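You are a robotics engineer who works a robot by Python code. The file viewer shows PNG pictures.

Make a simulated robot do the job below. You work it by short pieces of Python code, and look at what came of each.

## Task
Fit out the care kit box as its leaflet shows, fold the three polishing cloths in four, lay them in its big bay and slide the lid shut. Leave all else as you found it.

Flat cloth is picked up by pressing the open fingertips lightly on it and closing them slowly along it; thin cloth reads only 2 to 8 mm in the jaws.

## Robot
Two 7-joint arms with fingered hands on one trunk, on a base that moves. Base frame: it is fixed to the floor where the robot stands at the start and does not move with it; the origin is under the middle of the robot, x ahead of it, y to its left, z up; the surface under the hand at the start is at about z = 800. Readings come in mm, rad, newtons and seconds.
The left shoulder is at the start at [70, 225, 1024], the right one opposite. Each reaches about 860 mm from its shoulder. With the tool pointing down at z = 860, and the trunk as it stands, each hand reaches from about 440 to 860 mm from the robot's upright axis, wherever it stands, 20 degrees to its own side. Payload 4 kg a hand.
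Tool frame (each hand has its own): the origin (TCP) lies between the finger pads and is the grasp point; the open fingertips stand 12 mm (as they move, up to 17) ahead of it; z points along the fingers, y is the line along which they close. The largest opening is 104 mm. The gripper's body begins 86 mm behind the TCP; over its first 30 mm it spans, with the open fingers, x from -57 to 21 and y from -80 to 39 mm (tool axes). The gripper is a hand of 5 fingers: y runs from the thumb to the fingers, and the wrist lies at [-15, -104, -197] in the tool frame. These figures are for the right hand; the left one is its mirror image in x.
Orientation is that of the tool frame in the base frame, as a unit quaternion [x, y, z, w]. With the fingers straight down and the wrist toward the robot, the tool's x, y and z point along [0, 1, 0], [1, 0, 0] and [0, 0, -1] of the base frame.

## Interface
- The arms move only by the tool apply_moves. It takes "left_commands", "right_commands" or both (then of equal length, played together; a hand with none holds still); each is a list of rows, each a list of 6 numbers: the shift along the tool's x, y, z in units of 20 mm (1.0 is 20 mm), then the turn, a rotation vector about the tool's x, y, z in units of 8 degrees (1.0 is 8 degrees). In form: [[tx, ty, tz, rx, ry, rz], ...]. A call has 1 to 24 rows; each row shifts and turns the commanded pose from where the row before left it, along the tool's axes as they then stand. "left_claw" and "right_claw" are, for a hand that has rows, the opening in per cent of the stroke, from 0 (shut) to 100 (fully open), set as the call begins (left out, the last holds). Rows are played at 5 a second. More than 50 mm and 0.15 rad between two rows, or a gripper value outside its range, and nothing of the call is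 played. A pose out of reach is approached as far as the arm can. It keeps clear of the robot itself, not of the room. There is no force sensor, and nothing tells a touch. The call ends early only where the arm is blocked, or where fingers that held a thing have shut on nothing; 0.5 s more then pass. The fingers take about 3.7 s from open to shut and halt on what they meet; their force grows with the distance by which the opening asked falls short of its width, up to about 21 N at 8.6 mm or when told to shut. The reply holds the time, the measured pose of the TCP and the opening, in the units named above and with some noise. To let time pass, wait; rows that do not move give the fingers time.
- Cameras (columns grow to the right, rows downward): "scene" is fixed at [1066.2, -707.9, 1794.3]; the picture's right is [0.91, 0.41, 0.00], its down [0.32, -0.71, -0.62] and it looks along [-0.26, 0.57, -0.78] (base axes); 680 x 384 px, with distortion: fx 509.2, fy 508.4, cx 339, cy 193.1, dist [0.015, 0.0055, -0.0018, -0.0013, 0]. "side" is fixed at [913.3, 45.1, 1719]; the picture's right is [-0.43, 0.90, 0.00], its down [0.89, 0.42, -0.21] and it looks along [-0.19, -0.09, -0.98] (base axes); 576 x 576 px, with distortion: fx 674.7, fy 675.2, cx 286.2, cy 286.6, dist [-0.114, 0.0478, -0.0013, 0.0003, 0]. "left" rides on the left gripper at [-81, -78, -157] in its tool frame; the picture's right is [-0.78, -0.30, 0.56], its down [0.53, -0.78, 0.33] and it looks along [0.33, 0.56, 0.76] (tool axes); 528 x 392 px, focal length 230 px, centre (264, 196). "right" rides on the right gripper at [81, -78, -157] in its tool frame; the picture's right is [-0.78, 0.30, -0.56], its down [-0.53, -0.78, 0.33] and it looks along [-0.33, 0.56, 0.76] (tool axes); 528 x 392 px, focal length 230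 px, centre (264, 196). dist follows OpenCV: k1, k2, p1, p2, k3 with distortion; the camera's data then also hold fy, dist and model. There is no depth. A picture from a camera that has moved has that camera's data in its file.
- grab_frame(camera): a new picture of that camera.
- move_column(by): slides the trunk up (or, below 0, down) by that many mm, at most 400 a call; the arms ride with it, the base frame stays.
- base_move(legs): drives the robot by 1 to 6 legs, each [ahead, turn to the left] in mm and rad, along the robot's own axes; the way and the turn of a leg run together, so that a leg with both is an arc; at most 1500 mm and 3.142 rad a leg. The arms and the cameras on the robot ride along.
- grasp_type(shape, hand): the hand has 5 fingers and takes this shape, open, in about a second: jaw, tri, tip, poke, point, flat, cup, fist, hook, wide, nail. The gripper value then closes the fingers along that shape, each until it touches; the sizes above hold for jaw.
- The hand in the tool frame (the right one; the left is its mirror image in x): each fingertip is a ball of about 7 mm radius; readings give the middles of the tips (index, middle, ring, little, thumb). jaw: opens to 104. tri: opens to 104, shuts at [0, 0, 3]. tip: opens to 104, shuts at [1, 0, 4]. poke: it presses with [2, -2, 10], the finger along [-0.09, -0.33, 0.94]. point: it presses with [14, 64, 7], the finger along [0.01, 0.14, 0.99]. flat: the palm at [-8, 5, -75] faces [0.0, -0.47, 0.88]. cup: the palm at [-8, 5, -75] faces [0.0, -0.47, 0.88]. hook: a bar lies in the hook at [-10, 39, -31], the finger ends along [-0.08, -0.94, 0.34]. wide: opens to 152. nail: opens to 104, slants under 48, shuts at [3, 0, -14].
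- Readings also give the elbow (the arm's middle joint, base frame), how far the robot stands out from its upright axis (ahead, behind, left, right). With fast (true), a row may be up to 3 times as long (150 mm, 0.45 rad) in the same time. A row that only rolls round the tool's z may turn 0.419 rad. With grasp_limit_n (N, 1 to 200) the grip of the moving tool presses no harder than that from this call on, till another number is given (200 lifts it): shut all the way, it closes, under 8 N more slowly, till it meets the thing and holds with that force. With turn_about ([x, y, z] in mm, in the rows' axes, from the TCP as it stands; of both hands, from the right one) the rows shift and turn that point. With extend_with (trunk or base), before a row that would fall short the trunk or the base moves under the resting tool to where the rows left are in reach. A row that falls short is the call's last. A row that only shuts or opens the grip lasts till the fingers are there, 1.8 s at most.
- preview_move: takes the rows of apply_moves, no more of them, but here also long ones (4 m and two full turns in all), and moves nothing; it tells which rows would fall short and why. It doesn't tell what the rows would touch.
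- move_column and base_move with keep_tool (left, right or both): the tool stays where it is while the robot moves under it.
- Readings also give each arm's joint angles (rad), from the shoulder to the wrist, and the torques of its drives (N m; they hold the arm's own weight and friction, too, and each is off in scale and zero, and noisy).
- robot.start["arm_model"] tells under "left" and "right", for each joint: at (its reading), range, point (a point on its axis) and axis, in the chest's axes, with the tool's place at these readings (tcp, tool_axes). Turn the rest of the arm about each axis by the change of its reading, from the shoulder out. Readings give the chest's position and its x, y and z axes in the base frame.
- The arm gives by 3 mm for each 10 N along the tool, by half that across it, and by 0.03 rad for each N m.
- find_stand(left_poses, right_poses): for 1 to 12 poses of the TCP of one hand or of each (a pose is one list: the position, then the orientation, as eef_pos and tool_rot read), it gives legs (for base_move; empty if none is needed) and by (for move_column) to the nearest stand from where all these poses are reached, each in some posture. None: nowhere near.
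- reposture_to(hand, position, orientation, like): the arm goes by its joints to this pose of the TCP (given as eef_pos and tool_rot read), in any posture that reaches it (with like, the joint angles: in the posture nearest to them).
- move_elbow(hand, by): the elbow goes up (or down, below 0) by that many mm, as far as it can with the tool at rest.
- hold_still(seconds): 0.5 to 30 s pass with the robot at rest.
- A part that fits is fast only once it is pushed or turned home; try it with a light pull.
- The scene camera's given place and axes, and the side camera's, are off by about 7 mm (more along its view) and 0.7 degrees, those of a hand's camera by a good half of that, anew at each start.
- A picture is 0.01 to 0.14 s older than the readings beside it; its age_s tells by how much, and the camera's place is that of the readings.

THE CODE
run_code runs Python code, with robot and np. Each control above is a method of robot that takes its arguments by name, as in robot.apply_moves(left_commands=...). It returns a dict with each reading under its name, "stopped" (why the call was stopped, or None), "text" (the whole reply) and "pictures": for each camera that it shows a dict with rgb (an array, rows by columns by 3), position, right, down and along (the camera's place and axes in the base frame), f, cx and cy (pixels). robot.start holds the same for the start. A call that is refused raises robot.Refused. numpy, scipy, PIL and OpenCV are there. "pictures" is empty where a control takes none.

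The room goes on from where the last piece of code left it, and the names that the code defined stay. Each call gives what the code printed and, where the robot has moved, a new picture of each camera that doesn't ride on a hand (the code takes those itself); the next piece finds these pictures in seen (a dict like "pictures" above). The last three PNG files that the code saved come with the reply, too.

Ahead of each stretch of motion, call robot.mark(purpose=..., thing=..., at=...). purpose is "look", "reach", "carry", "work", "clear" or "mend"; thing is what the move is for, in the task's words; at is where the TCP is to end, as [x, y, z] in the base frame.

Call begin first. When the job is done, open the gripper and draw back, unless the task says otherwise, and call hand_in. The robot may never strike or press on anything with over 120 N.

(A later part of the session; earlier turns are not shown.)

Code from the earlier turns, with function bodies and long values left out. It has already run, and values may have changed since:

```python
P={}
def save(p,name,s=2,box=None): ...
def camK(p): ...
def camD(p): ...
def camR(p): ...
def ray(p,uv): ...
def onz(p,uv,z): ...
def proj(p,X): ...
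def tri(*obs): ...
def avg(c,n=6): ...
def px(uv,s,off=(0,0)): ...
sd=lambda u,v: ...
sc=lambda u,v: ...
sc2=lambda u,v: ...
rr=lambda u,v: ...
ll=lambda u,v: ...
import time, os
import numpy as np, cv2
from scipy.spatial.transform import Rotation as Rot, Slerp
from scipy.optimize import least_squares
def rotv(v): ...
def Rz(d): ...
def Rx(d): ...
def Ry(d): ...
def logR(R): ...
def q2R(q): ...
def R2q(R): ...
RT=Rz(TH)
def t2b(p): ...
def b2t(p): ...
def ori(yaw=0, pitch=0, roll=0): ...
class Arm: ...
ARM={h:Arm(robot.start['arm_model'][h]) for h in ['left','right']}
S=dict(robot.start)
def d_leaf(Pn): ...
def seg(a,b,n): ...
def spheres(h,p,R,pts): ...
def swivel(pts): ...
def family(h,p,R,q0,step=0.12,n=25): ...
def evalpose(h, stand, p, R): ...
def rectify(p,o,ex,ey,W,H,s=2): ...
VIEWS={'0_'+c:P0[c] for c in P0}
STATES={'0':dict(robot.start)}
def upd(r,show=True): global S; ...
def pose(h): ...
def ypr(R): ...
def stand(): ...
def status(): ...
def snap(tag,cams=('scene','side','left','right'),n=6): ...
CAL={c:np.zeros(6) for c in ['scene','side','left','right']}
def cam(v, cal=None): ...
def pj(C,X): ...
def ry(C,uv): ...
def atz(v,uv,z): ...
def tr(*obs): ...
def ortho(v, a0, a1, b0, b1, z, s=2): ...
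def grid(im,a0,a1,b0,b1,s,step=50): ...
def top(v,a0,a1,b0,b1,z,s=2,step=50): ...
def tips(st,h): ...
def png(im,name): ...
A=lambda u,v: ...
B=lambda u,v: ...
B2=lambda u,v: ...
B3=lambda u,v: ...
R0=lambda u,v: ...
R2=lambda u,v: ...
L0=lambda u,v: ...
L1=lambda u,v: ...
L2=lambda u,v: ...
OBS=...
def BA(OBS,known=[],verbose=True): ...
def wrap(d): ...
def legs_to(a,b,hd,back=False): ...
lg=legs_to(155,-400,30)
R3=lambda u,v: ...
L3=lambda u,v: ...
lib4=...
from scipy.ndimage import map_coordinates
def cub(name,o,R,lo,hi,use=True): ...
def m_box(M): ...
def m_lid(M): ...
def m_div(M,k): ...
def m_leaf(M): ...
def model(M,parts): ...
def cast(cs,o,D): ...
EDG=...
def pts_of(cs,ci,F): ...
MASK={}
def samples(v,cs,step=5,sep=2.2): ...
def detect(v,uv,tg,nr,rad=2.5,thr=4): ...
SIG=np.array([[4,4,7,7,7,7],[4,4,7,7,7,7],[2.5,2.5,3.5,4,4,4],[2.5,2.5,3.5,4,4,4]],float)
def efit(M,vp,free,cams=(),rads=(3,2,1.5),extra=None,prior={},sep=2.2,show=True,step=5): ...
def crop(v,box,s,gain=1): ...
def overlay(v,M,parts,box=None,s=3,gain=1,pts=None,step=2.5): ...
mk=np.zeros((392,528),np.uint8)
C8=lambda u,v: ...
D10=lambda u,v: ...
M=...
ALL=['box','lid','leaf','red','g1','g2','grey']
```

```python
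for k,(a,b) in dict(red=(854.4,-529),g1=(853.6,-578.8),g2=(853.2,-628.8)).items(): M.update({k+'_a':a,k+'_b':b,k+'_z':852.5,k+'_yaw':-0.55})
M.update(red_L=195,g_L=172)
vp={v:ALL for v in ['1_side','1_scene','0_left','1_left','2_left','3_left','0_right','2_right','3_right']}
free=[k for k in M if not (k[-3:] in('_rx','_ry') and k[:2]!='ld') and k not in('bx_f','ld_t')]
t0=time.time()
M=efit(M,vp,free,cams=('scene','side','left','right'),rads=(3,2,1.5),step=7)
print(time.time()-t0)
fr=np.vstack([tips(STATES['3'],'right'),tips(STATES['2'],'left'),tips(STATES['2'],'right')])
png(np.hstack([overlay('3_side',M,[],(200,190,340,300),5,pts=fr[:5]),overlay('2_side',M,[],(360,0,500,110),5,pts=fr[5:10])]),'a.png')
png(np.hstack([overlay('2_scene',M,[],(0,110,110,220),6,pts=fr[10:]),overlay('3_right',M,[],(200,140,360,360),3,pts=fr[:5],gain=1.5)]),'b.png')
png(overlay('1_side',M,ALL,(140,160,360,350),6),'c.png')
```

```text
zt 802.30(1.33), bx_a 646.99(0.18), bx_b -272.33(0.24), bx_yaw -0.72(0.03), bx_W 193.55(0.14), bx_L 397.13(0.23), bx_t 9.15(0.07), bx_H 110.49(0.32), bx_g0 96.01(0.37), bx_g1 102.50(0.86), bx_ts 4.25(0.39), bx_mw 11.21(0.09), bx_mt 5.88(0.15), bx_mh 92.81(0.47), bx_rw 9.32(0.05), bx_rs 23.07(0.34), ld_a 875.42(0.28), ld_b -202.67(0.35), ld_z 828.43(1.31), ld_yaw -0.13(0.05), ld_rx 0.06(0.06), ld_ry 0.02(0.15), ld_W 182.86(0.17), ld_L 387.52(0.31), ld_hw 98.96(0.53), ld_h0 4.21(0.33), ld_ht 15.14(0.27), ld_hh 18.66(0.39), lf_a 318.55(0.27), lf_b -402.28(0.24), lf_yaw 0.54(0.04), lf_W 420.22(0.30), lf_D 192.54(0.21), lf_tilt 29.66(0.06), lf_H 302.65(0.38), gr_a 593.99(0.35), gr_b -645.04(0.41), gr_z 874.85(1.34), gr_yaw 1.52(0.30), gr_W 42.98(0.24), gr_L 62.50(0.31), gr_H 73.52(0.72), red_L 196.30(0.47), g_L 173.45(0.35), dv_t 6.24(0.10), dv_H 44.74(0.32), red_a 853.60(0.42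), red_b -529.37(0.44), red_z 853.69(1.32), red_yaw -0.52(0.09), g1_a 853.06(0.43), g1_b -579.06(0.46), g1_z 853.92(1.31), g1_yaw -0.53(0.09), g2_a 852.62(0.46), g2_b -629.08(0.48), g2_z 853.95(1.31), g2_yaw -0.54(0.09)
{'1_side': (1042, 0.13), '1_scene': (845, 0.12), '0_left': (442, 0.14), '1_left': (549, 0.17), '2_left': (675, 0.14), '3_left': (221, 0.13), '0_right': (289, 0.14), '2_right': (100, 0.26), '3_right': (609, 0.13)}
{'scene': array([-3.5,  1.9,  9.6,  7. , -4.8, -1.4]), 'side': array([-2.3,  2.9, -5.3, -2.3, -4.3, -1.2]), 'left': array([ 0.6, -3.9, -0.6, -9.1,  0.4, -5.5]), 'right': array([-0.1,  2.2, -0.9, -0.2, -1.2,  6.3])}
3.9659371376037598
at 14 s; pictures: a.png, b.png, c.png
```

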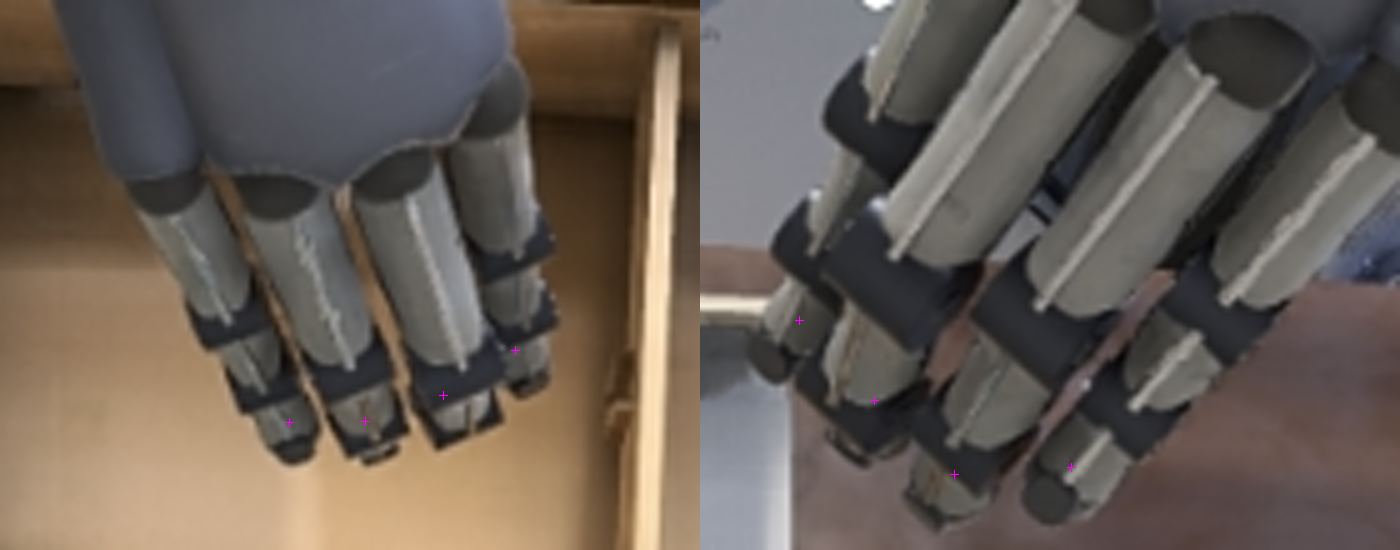

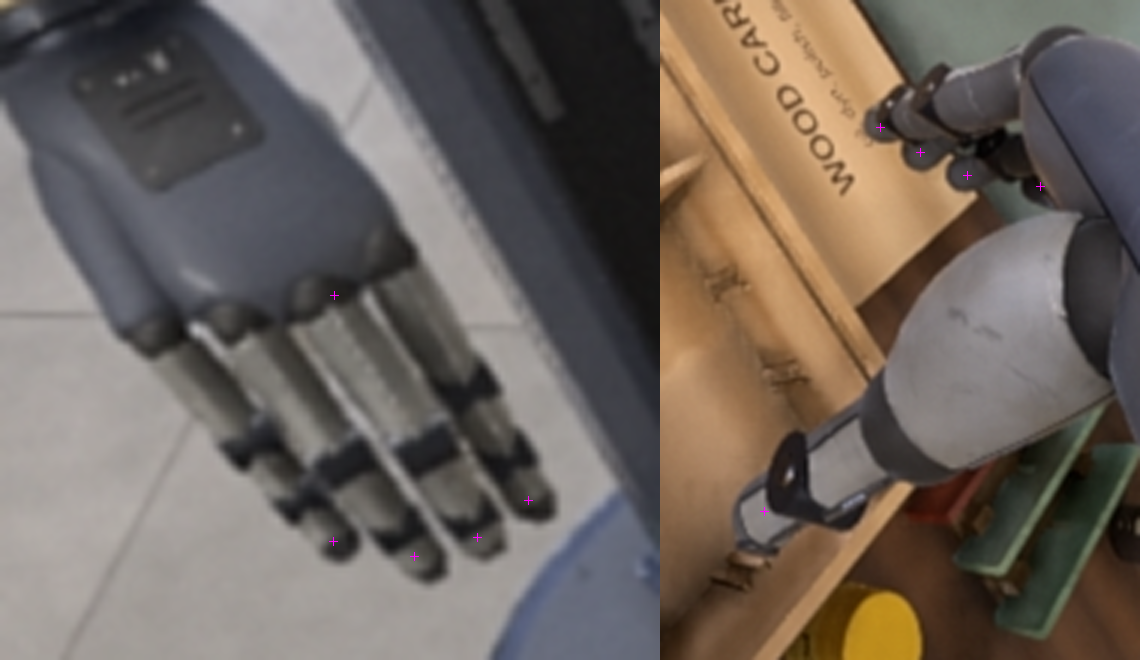

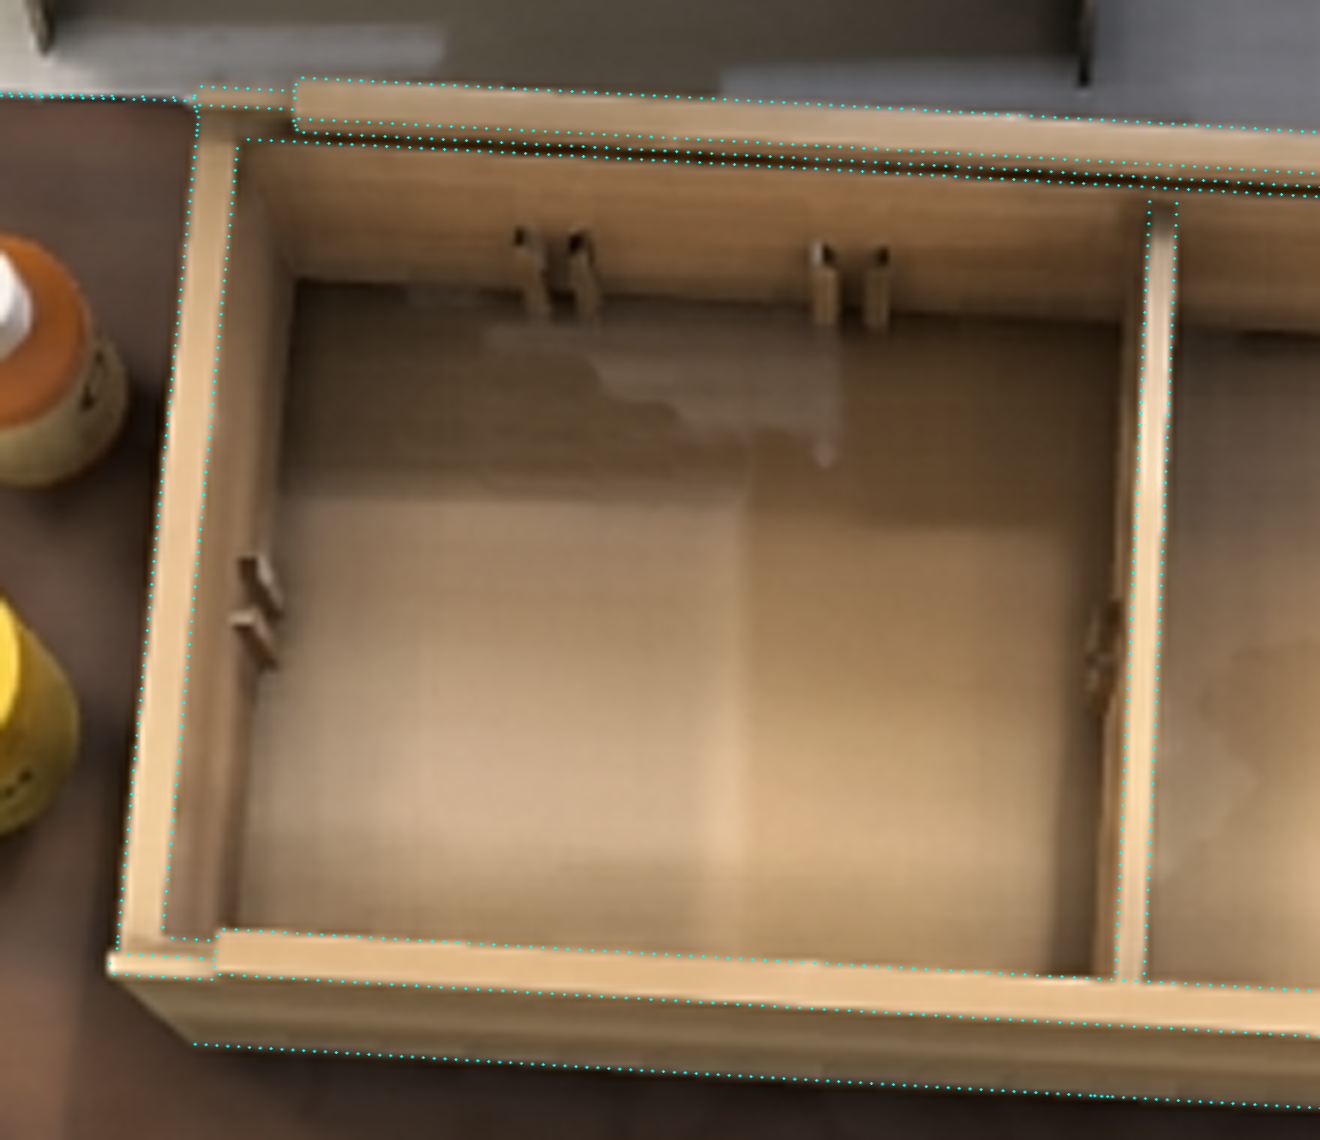

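```python
lib5=r'''
CMD={}
def sync(h): CMD[h]=pose(h)
def dense(start,wps,rad=40):
    # waypoints: (pos,R) or (pos,R,corner radius); rounded corners, orientation follows by slerp
    Pp=[np.array(start[0],float)]+[np.array(w[0],float) for w in wps];Rr=[start[1]]
    for w in wps: Rr.append(Rr[-1] if w[1] is None else w[1])
    rs=[0]+[w[2] if len(w)>2 else rad for w in wps];rs[-1]=0
    n=len(Pp)-1;L=[max(np.linalg.norm(Pp[i+1]-Pp[i]),1e-6) for i in range(n)]
    sl=Slerp(np.arange(n+1),Rot.from_matrix(Rr));pos=[];par=[]
    at=lambda i,f:(Pp[i]+(Pp[i+1]-Pp[i])*f,i+f)
    for i in range(n):
        f0=min(rs[i]/L[i],0.5 if i<n-1 else 0.8);f1=1-min(rs[i+1]/L[i],0.5 if i>0 else 0.8)
        if f1<f0: f0=f1=(f0+f1)/2
        for f in np.linspace(f0,f1,30): p,u=at(i,f);pos.append(p);par.append(u)
        if i<n-1:
            g=min(rs[i+1]/L[i+1],0.5 if i+1<n-1 else 0.8);a=at(i,f1);c=at(i+1,g)
            for t in np.linspace(0,1,20)[1:-1]:
                pos.append((1-t)**2*a[0]+2*t*(1-t)*Pp[i+1]+t*t*c[0]);par.append((1-t)**2*a[1]+2*t*(1-t)*(i+1)+t*t*c[1])
    return np.array(pos),np.array(par),sl
def plan(start,wps,v=42,w=0.13,rad=40,n=None,end=None,ease=1.5):
    # v: mm a row, w: rad a row, end=(mm, mm a row) slows the last stretch
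    pos,par,sl=dense(start,wps,rad);R=sl(np.clip(par,0,len(wps)))
    d=np.linalg.norm(np.diff(pos,axis=0),axis=1);an=(R[:-1].inv()*R[1:]).magnitude()
    vv=np.full(len(d),float(v))
    if end is not None:
        rest=np.cumsum(d[::-1])[::-1]-d/2;vv=np.minimum(v,end[1]+np.maximum(0,rest-end[0])*0.6)
    s=np.r_[0,np.cumsum(np.maximum(d/vv,an/w)+1e-9)];T=s[-1]
    e=min(ease,T);N=n or max(1,int(np.ceil(T+e)));tt=np.linspace(0,T+e,N+1)[1:]
    ss=np.where(tt<e,tt**2/(2*e+1e-9),np.where(tt>T,T-(T+e-tt)**2/(2*e+1e-9),tt-e/2));ss[-1]=T
    Pn=np.c_[[np.interp(ss,s,pos[:,k]) for k in range(3)]].T;Rn=sl(np.clip(np.interp(ss,s,par),0,len(wps))).as_matrix()
    return list(zip(Pn,Rn))
def rows_of(start,path):
    p,R=start;rows=[]
    for p2,R2 in path:
        rows.append(np.r_[R.T@(p2-p)/20,np.degrees(logR(R.T@R2))/8].round(5).tolist());p,R=p2,R2
    return rows
def simulate(h,path,st=None,q=None):
    st=stand() if st is None else st;Rc=Rz(st[2]);c=np.array([st[0],st[1],st[3]]);A=ARM[h];q=np.array(S[h+'_joint angles'] if q is None else q);out=[]
    for p,R in path:
        q,e=A.ik(Rc.T@(p-c),Rc.T@R,q);pts=A.fk(q)[2];C,r=spheres(h,p,R,pts@Rc.T+c)
        out.append((e,(d_leaf(C)-r).min(),abs(swivel(pts)),np.linalg.norm(pts[5]-pts[1]),np.minimum(q-A.rng[:,0],A.rng[:,1]-q).min()))
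    o=np.array(out);print('sim',h,'rows',len(path),'ikerr %.3f leaflet %.0f swivel %.0f..%.0f (end %.0f) reach %.0f limit %.2f'%(o[:,0].max(),o[:,1].min(),o[:,2].min(),o[:,2].max(),o[-1,2],o[:,3].max(),o[:,4].min()),'q',q.round(2).tolist())
    return q
def check(h,path):
    simulate(h,path);rows=rows_of(CMD[h],path[:24]) if len(path)<=24 else rows_of(CMD[h],path[1::2][:24])
    r=robot.preview_move(**{h+'_commands':rows});t=r['text'].split('\n')[0];print('preview:',t);return 'would fall short' not in t
def play(paths,claw={},show=True,**kw):
    n=max(len(p) for p in paths.values());paths={h:list(p)+[p[-1]]*(n-len(p)) for h,p in paths.items()}
    k=int(np.ceil(n/24));m=int(np.ceil(n/k))
    for i in range(0,n,m):
        a=dict(kw)
        for h,p in paths.items():
            a[h+'_commands']=rows_of(CMD[h],p[i:i+m])
            if h in claw: a[h+'_claw']=float(claw[h])
        r=upd(robot.apply_moves(**a),False)
        for h,p in paths.items(): CMD[h]=p[i:i+m][-1]
        bad=r.get('stopped') or any('short' in k for k in r)
        if bad:
            print(r['text'][:600])
            for h in paths: sync(h)
            break
    if show:
        print('t',S['t'],'stand',stand())
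        for h in paths:
            p,R=pose(h);print(' ',h,p,ypr(R),'err',p-CMD[h][0],np.degrees(logR(R@CMD[h][1].T)),'w',S[h+'_grip_width'],'elb',b2t(S[h+'_elbow']),'q',np.round(S[h+'_joint angles'],2).tolist())
    return not bad
def go(h,wps,claw=None,lim=None,show=True,**kw):
    path=plan(CMD[h],wps,**kw);a={} if lim is None else dict(grasp_limit_n=lim)
    return play({h:path},{} if claw is None else {h:claw},show,**a)
def grip(h,claw,n=1,lim=None,show=True):
    a={} if lim is None else dict(grasp_limit_n=lim)
    return play({h:[CMD[h]]*n},{h:claw},show,**a)
def mark(purpose,thing,at): robot.mark(purpose=purpose,thing=thing,at=[round(float(x),1) for x in t2b(at)])
def pc(mm): return float(np.clip(mm/104*100,0,100))
'''
open('lib5.py','w').write(lib5); exec(lib5)
sync('left');sync('right')
Rg=ori(89.5); tgt=np.array([853.6,-529.4,888])
path=plan(CMD['right'],[(tgt+[0,0,60],Rg,60),(tgt,Rg)])
ok=check('right',path)
print(ok)
if ok:
    mark('reach','red divider',tgt)
    upd(robot.grasp_type(shape='tri',hand='right'),False); print(S['right_fingertips'])
    play({'right':path},{'right':pc(34)})
    print(S['right_fingertips'])
    snap('4')
    png(overlay('4_right',M,ALL,s=2.6,gain=1.3,pts=tips(S,'right')),'a.png')
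    png(overlay('4_side',M,[],(0,250,250,520),5,pts=tips(S,'right')),'b.png')
```

```text
sim right rows 12 ikerr 0.000 leaflet 121 swivel 93..107 (end 107) reach 601 limit 0.21 q [1.18, 1.0, -1.64, 0.84, 2.41, -1.04, -1.61]
preview: every row is in reach
True
[[9.4, 58.0, 2.4], [-9.0, 59.3, 4.3], [-25.3, -7.0, -51.8], [-35.9, -9.4, -54.3], [0.2, -58.8, 2.1]]
t 17.9 stand [ 143.9 -376.7   27.4 1290.1]
  right [ 853.4 -529.3  887.8] [89.5  0.   0.1] err [-0.2  0.1 -0.2] [0.  0.1 0. ] w 34.7 elb [ 590.9 -698.7 1209. ] q [1.14, 1.0, -1.57, 0.83, 2.36, -1.06, -1.59]
[[8.9, 24.0, 4.0], [-9.1, 24.0, 3.6], [-25.3, -7.4, -54.8], [-35.6, -7.3, -62.5], [0.3, -25.5, 3.0]]
at 18 s; pictures: scene, side, a.png, b.png
```

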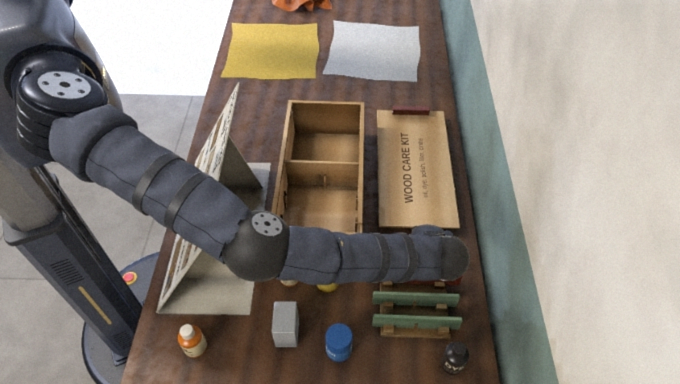

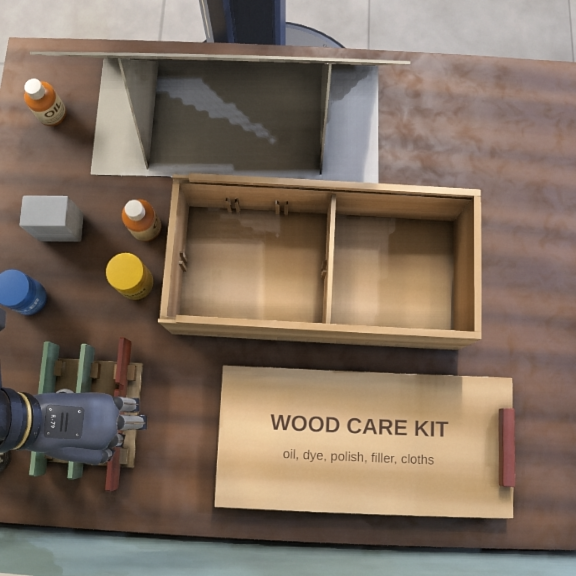

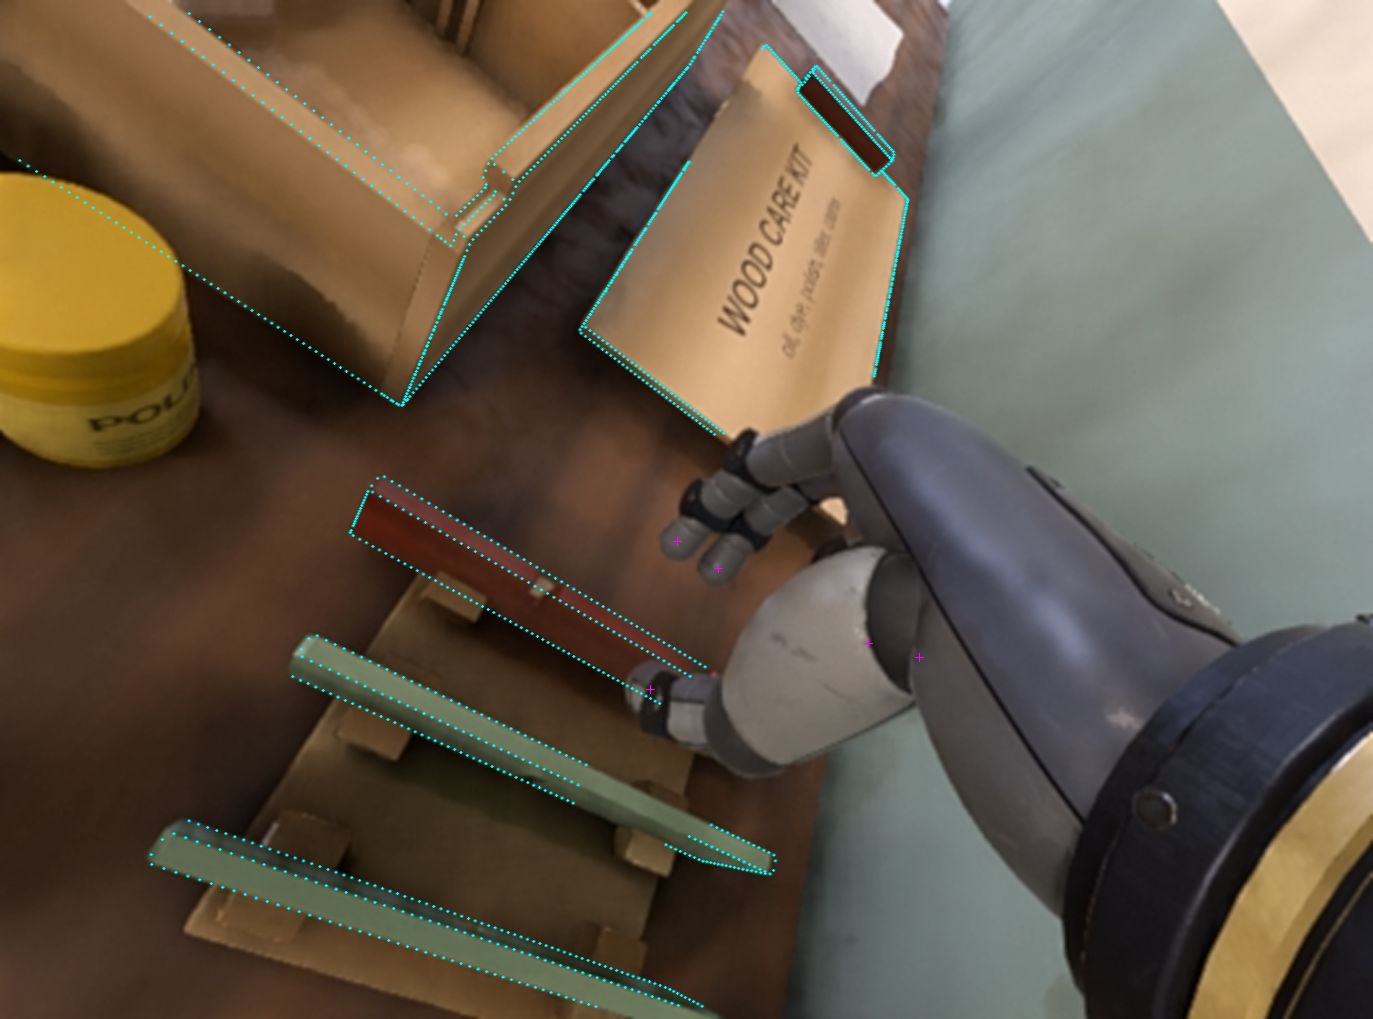

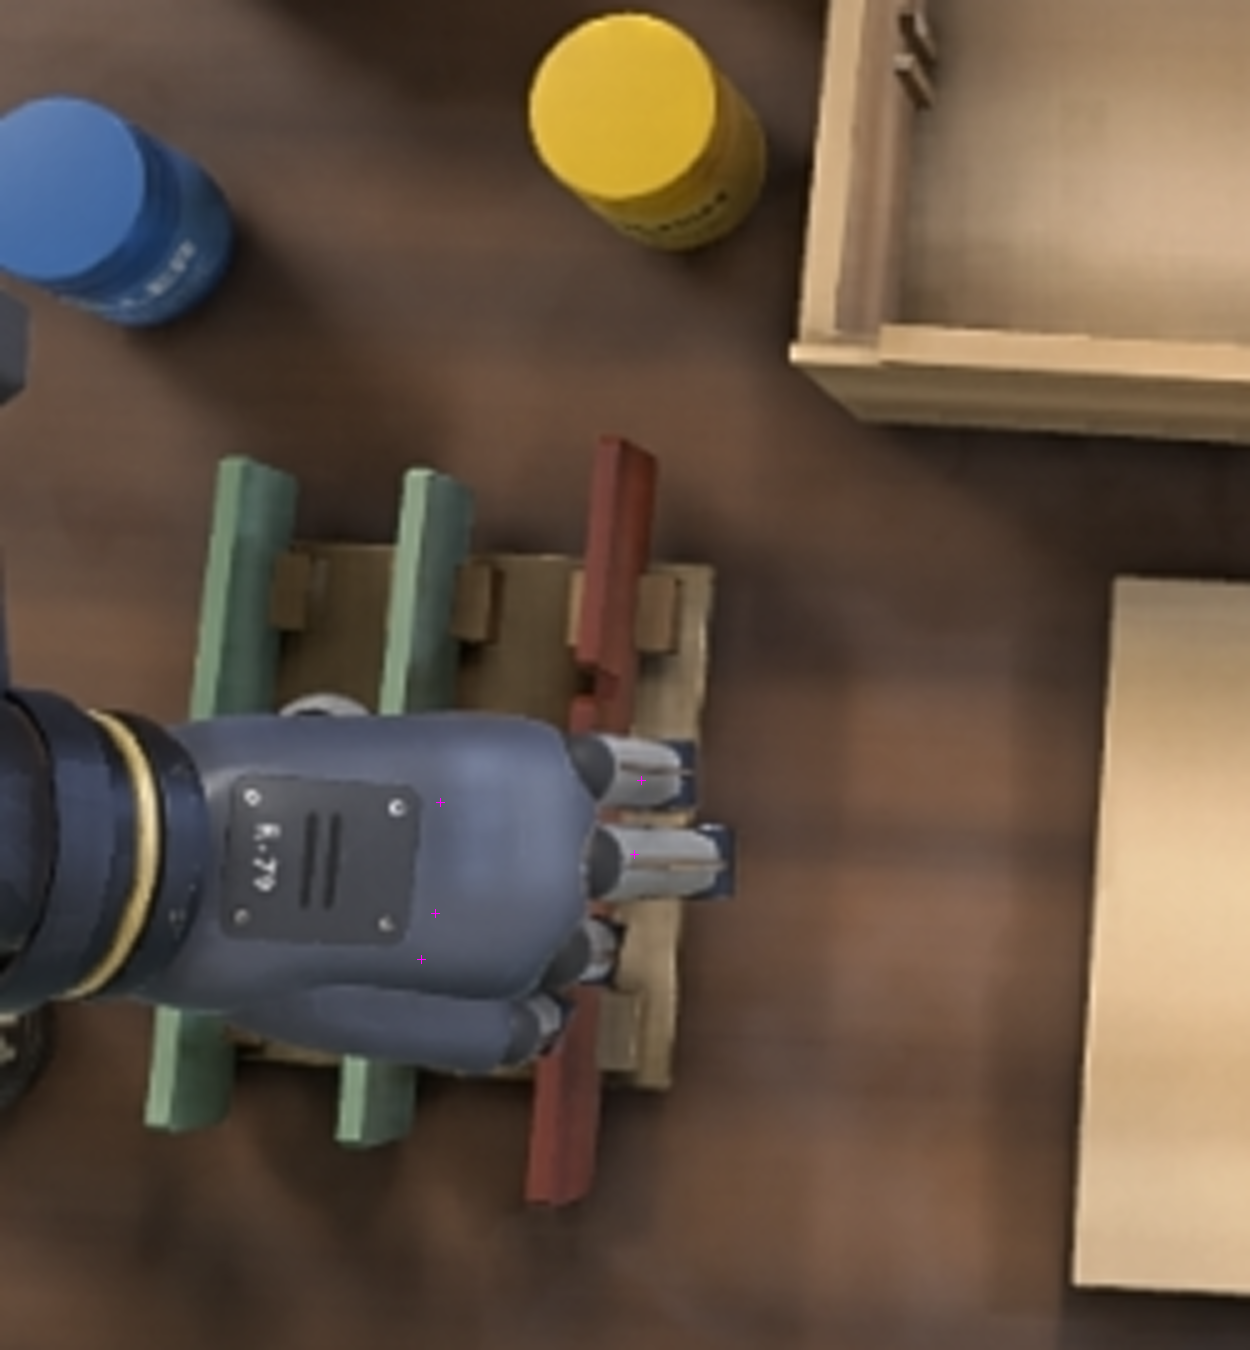

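```python
def handmask(v,st,h,pad=0):
    # rough mask of the own hand in its camera: fixed body + finger sticks to the read tips
    C=cam(v);p=b2t(st[h+'_eef_pos']);R=RT.T@q2R(st[h+'_tool_rot']);mk=MASK[h].astype(np.uint8).copy();sx=1 if h=='right' else -1
    T=np.array(st[h+'_fingertips'])
    for i,t in enumerate(T):
        base=np.array([sx*5,-45,-85.]) if i==4 else np.array([sx*(12-19*i),25,-75.])
        for f in np.linspace(0,1,10):
            X=p+R@(t+(base-t)*f);d=(X-C['o'])@C['R'][2];rad=(10+(12 if i==4 else 6)*f+pad)*230/d
            cv2.circle(mk,tuple(int(x) for x in pj(C,X)[0]),int(rad),1,-1)
    MASK[v]=mk>0
handmask('4_right',STATES['4'],'right')
vp['4_right']=ALL
M=efit(M,vp,free,cams=('scene','side','left','right'),rads=(2,1.5),step=7)
g=np.array([M['red_a'],M['red_b'],M['red_z']-10.5]);Rg=ori(90+M['red_yaw'])
mark('reach','red divider',g)
go('right',[(g,Rg)],claw=pc(24),v=20)
grip('right',0,n=2,lim=15)
print(S['right_fingertips'])
GP=pose('right')
```

```text
zt 801.98(1.36), bx_a 646.75(0.08), bx_b -272.79(0.09), bx_yaw -0.77(0.02), bx_W 193.54(0.09), bx_L 397.27(0.12), bx_t 9.08(0.06), bx_H 110.90(0.28), bx_g0 96.11(0.30), bx_g1 103.60(0.37), bx_ts 4.15(0.20), bx_mw 11.22(0.09), bx_mt 5.92(0.15), bx_mh 93.03(0.45), bx_rw 9.35(0.05), bx_rs 23.47(0.40), ld_a 875.17(0.13), ld_b -203.25(0.15), ld_z 828.43(1.33), ld_yaw -0.15(0.03), ld_rx 0.08(0.04), ld_ry 0.02(0.10), ld_W 182.89(0.15), ld_L 387.58(0.22), ld_hw 98.64(0.52), ld_h0 4.22(0.31), ld_ht 15.11(0.26), ld_hh 18.89(0.26), lf_a 318.06(0.13), lf_b -402.39(0.16), lf_yaw 0.48(0.03), lf_W 420.38(0.24), lf_D 192.67(0.17), lf_tilt 29.66(0.05), lf_H 302.94(0.32), gr_a 593.44(0.19), gr_b -645.38(0.21), gr_z 874.76(1.38), gr_yaw 1.57(0.30), gr_W 42.94(0.24), gr_L 62.54(0.30), gr_H 73.51(0.72), red_L 196.14(0.42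), g_L 173.39(0.32), dv_t 6.13(0.06), dv_H 44.79(0.28), red_a 853.23(0.25), red_b -529.88(0.14), red_z 853.78(1.35), red_yaw -0.61(0.07), g1_a 852.51(0.26), g1_b -579.64(0.12), g1_z 853.77(1.35), g1_yaw -0.60(0.05), g2_a 852.13(0.27), g2_b -629.61(0.13), g2_z 853.76(1.35), g2_yaw -0.62(0.05)
{'1_side': (991, 0.13), '1_scene': (833, 0.12), '0_left': (420, 0.15), '1_left': (539, 0.14), '2_left': (672, 0.13), '3_left': (206, 0.13), '0_right': (289, 0.14), '2_right': (100, 0.37), '3_right': (693, 0.13), '4_right': (464, 0.14)}
{'scene': array([-4.4,  3. ,  9.3,  6.4, -5.3, -1.9]), 'side': array([-3.6,  2.7, -5.4, -2.3, -5.3, -1.8]), 'left': array([ 0.7, -4.1, -0.6, -9.5, -0.2, -6.3]), 'right': array([ 0.3,  2.8, -1. ,  0.1, -0.6,  4.7])}
t 19.2 stand [ 144.2 -376.7   27.4 1290.7]
  right [ 852.8 -530.3  843.2] [89.4 -0.1  0.1] err [-0.4 -0.4 -0.1] [-0.1  0.1  0. ] w 22.1 elb [ 594.4 -674.2 1184. ] q [1.07, 0.9, -1.57, 0.67, 2.43, -1.06, -1.71]
t 20.9 stand [ 144.3 -376.7   27.4 1290.6]
  right [ 853.  -530.6  843.3] [89.4 -0.1  0.1] err [-0.3 -0.8  0. ] [-0.1  0.1  0. ] w 2.4 elb [ 594.4 -674.2 1184. ] q [1.07, 0.9, -1.57, 0.67, 2.43, -1.05, -1.71]
[[8.5, 7.8, 4.5], [-8.5, 6.3, 3.7], [-25.3, -8.2, -60.7], [-36.2, -7.7, -66.8], [0.9, -9.5, 1.5]]
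at 21 s; pictures: scene, side
```

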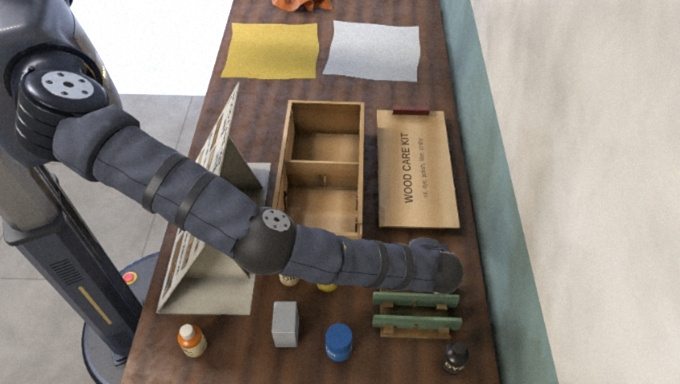

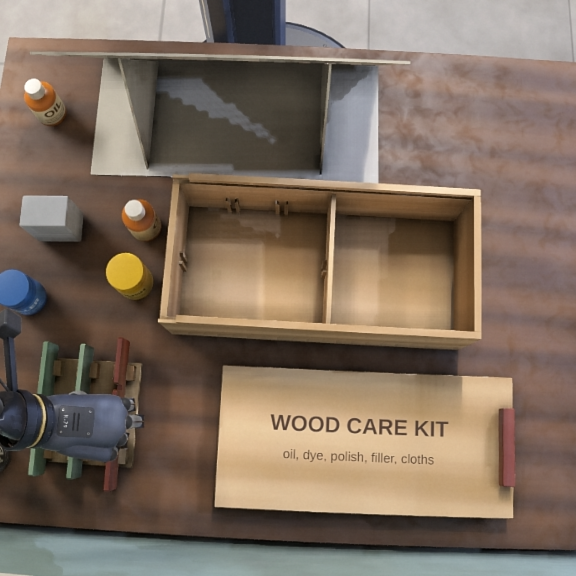

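```python
def boxpt(x,y,z=0,Mx=None):
    Mx=Mx or M; return np.array([Mx['bx_a'],Mx['bx_b'],Mx['zt']])+Rz(Mx['bx_yaw'])@np.array([x,y,z],float)
def tobox(p): return Rz(M['bx_yaw']).T@(np.array(p)-boxpt(0,0,0))
y0=-M['bx_L']/2+M['bx_t']; y1=M['bx_mw']-M['bx_mt']/2; yc=(y0+y1)/2; print(y0,y1,yc)
g=CMD['right'][0].copy(); Rb=ori(M['bx_yaw']); hov=boxpt(0,yc,0); hov[2]=942
path=plan(CMD['right'],[(g+[0,0,40],Rg,15),(g+[-10,10,150],Rg,60),(hov+[0,0,60],Rb,45),(hov,Rb)],end=(20,15))
ok=check('right',path); q=simulate('right',path)
simulate('right',plan(path[-1],[(hov-[0,0,98],Rb)]),q=q)
if ok:
    mark('carry','red divider',hov)
    play({'right':path})
    print(S['right_fingertips'])
    snap('5'); handmask('5_right',STATES['5'],'right')
    def held(k,GP,Mx):
        p,R=pose('right'); D=R@GP[1].T
        o=p+D@(np.array([Mx[k+'_a'],Mx[k+'_b'],Mx[k+'_z']])-GP[0]); Ro=D@Rz(Mx[k+'_yaw'])@Ry(Mx[k+'_ry'])@Rx(Mx[k+'_rx'])
        e=Rot.from_matrix(Ro).as_euler('ZYX',degrees=True); N=dict(Mx); N.update({k+'_a':o[0],k+'_b':o[1],k+'_z':o[2],k+'_yaw':e[0],k+'_ry':e[1],k+'_rx':e[2]}); return N
    Mh=held('red',GP,M)
    png(overlay('5_right',Mh,ALL,s=2.6,gain=1.3),'a.png')
    png(overlay('5_side',Mh,['box','red'],(130,160,370,360),6),'b.png')
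```

```text
-189.54965169041952 8.25777241400773 -90.6459396382059
sim right rows 21 ikerr 0.000 leaflet 54 swivel 95..106 (end 96) reach 612 limit 0.24 q [1.31, 0.9, -1.84, 2.21, 0.54, -1.54, 1.98]
preview: every row is in reach
sim right rows 21 ikerr 0.000 leaflet 54 swivel 95..106 (end 96) reach 612 limit 0.24 q [1.31, 0.9, -1.84, 2.21, 0.54, -1.54, 1.98]
sim right rows 4 ikerr 0.000 leaflet 22 swivel 96..98 (end 98) reach 379 limit 0.32 q [1.14, 0.81, -1.93, 2.0, 0.34, -1.4, 2.08]
t 25.4 stand [ 144.3 -376.6   27.4 1290. ]
  right [ 645.2 -363.9  941.7] [-0.7 -0.1  0.1] err [-0.3 -0.5 -0.3] [0.1 0.1 0.1] w 0.9 elb [ 608.5 -669.3 1225. ] q [1.29, 0.91, -1.81, 2.22, 0.53, -1.54, 1.96]
[[8.5, 7.8, 4.5], [-8.5, 6.3, 3.7], [-24.5, -3.6, -65.9], [-37.7, -5.6, -71.4], [-0.1, -8.1, 2.8]]
at 25 s; pictures: scene, side, a.png, b.png
```

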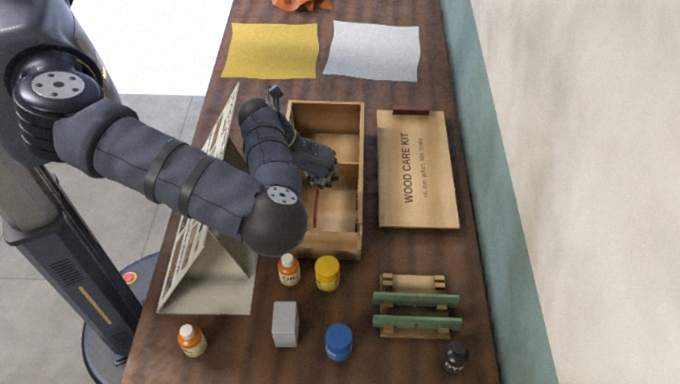

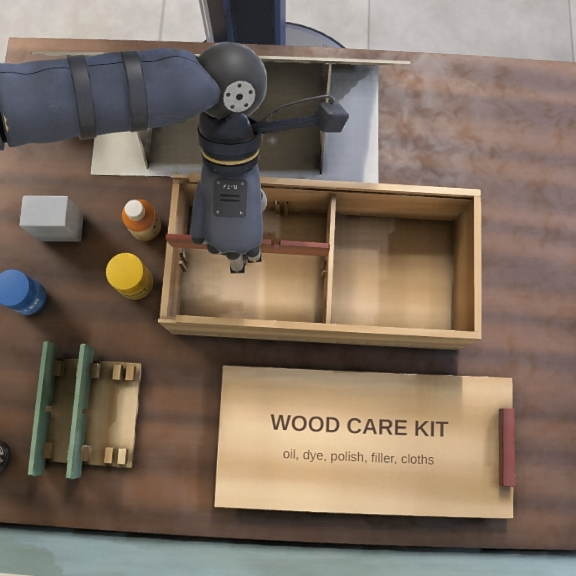

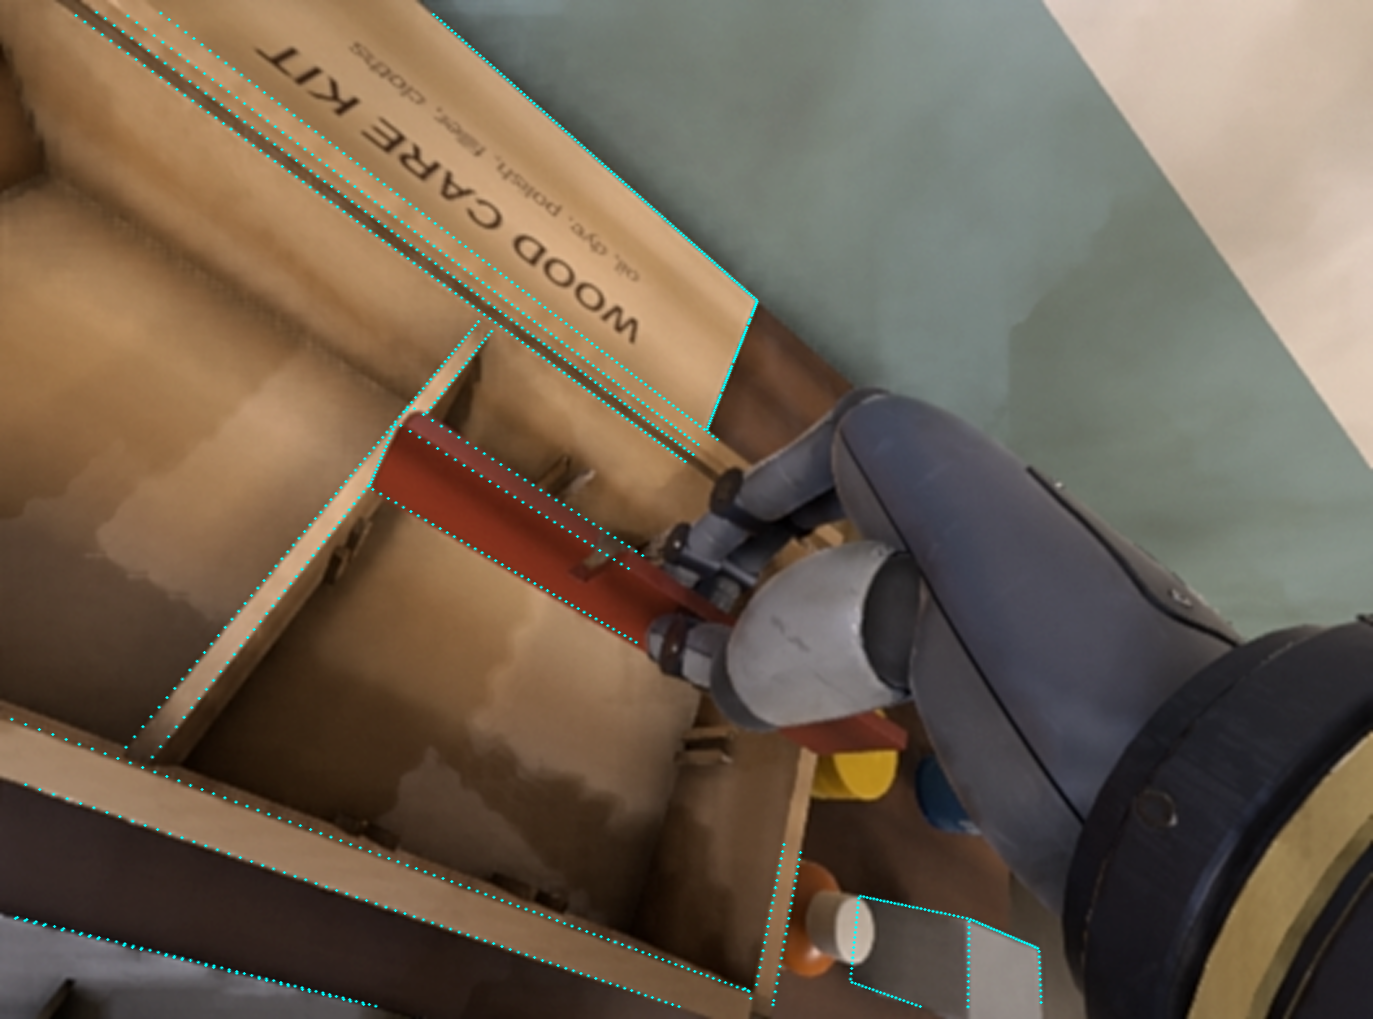

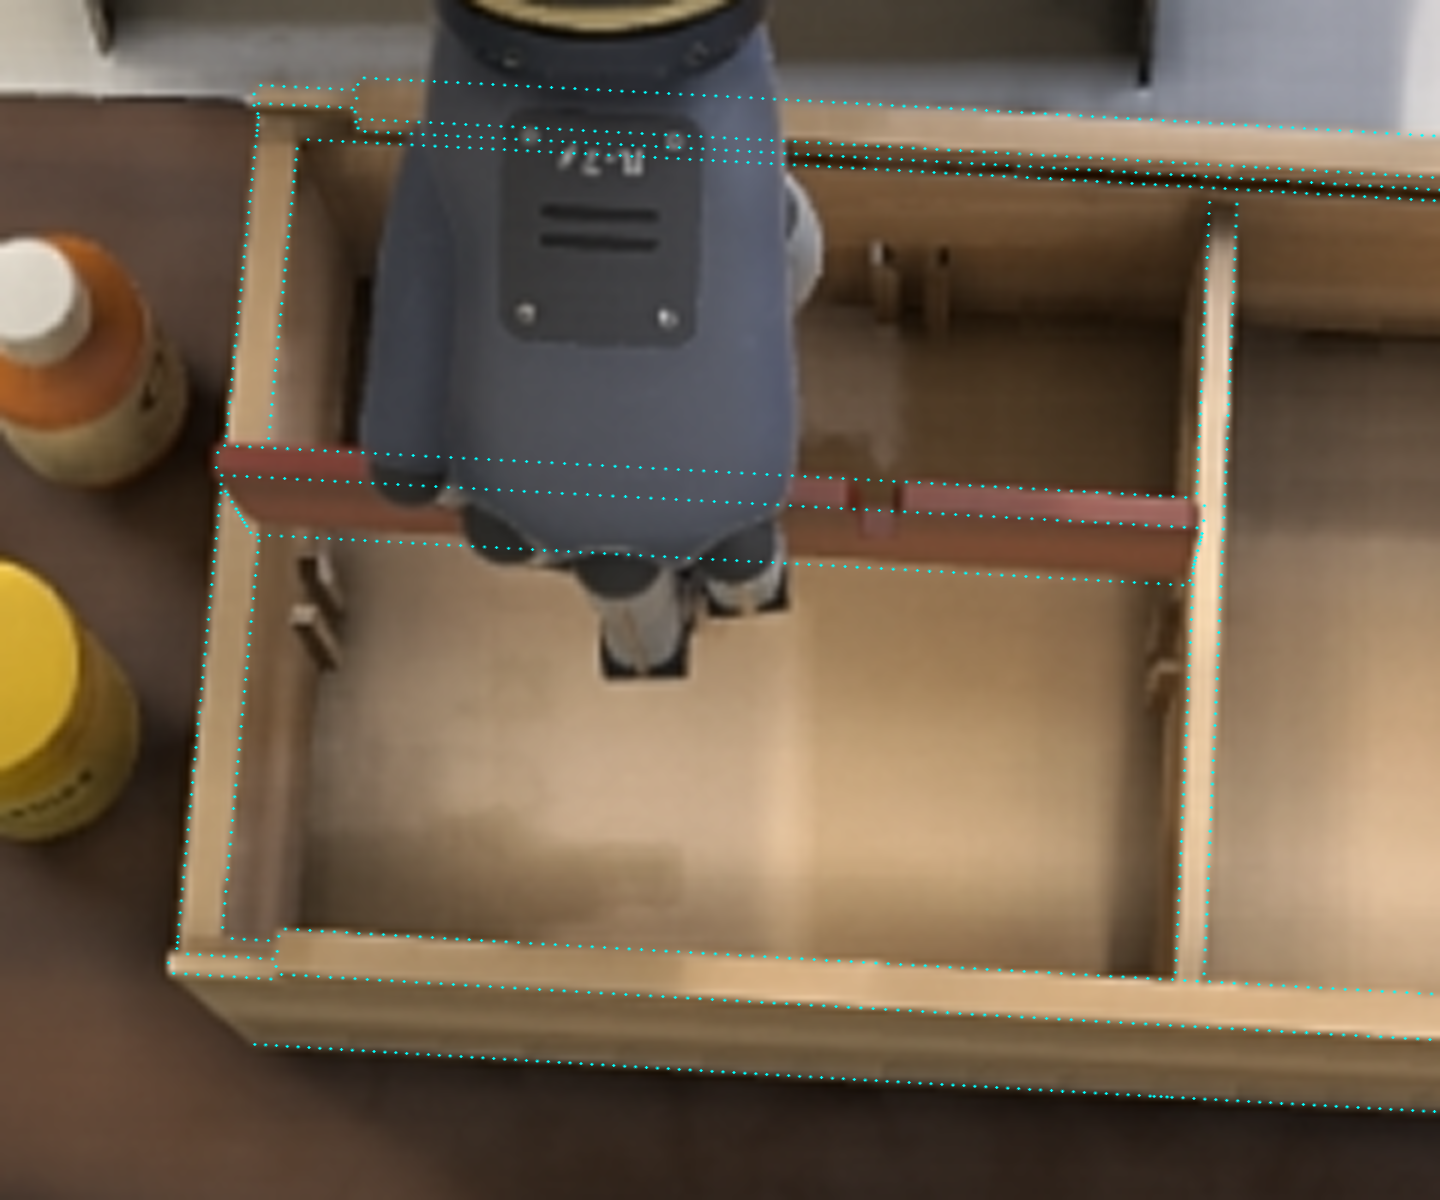

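```python
def armmask(v,st,pad=4):
    C=cam(v);H,W=C['rgb'].shape[:2];mk=np.zeros((H,W),np.uint8);name=v.split('_')[-1]
    ax=RT.T@np.array(st['chest axes']).T;c=b2t(st['chest position'])
    for h in ['left','right']:
        p=b2t(st[h+'_eef_pos']);R=RT.T@q2R(st[h+'_tool_rot']);sx=1 if h=='right' else -1
        pts=ARM[h].fk(st[h+'_joint angles'])[2]@ax.T+c;L=[]
        if h!=name:
            L+=[(x,52) for x in seg(pts[1],pts[3],12)]+[(x,44) for x in seg(pts[3],pts[5],14)]+[(pts[6],36)]
            L+=[(x,10) for x in seg(pts[6],p+R@[81*sx,-85,-175],8)]+[(p+R@[86*sx,-86,-170],24)]
        for x in (0,-18,-36):
            L+=[(x_,19) for x_ in seg(p+R@[sx*(x*0.6-7),-55,-135],p+R@[sx*x,15,-80],8)]
        T=np.array(st[h+'_fingertips'])
        for i,t in enumerate(T):
            if i==4: L+=[(p+R@x,r) for x,r in zip(seg(t,[sx*8,-38,-80],9),np.linspace(8,18,9))]
            else:
                kn=np.array([sx*(9-19*i),18,-75.]);md=(t+kn)/2+[0,14,5]
                L+=[(p+R@x,10) for x in np.vstack([seg(kn,md,6),seg(md,t,6)])]
        for X,r in L:
            d=(X-C['o'])@C['R'][2]
            if d>r+20:
                u=pj(C,X)[0]
                if np.abs(u).max()<3000: cv2.circle(mk,tuple(int(x) for x in u),int((r+pad)*C['K'][0,0]/d+1),1,-1)
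    if name in('left','right'):
        body=np.zeros((H,W),np.uint8);poly=np.array([(825,400),(880,380),(1000,420),(1150,560),(1250,620),(1373,600),(1373,1019),(1050,1019),(1050,915),(905,715),(770,790),(700,740),(715,630),(810,540)])/2.6
        if name=='left': poly[:,0]=522-poly[:,0];poly[poly[:,0]<0,0]=0
        cv2.fillPoly(body,[np.int32(poly)],1);mk|=body
    MASK[v]=mk>0
def snap(tag,cams=('scene','side','left','right'),n=6):
    STATES[tag]=dict(S)
    for c in cams:
        P[c]=avg(c,n);VIEWS[tag+'_'+c]=P[c];armmask(tag+'_'+c,S)
for c in ['scene','side','right']: armmask('5_'+c,STATES['5'])
def six(k): return [k+'_'+x for x in('a','b','z','yaw','ry','rx')]
Mh2=efit(Mh,{'5_'+c:['box','red'] for c in['scene','side','right']},six('red'),rads=(2.5,1.5),step=2.5)
print([round(Mh[k],2) for k in six('red')]); print('in box',tobox([Mh2['red_a'],Mh2['red_b'],Mh2['red_z']]))
ribs=np.array([boxpt(x,y,z) for y in (y0+4,y1-4) for x in(-6,6) for z in(8,50)]+[boxpt(x,yc+s*34+d,z) for x in(-83.7,83.7) for s in(-1,1) for d in(-6,6) for z in(8,50)])
png(overlay('5_right',Mh2,['box','red'],(100,120,380,370),5,gain=1.6,pts=ribs),'a.png')
png(overlay('5_side',Mh2,['box','red'],(150,180,350,330),7,pts=ribs),'b.png')
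png(overlay('5_scene',Mh2,['box','red'],(260,130,380,265),9,pts=ribs),'c.png')
```

```text
red_a 645.50(0.10), red_b -364.84(0.13), red_z 952.05(0.28), red_yaw -91.09(0.06), red_ry 0.51(0.22), red_rx -1.35(0.15)
{'5_scene': (457, 0.12), '5_side': (1158, 0.12), '5_right': (662, 0.25)}
[np.float64(645.96), np.float64(-364.14), np.float64(952.18), np.float64(-90.71), np.float64(-0.04), np.float64(0.03)]
in box [ -0.  -92.1 150.1]
at 25 s; pictures: a.png, b.png, c.png
```

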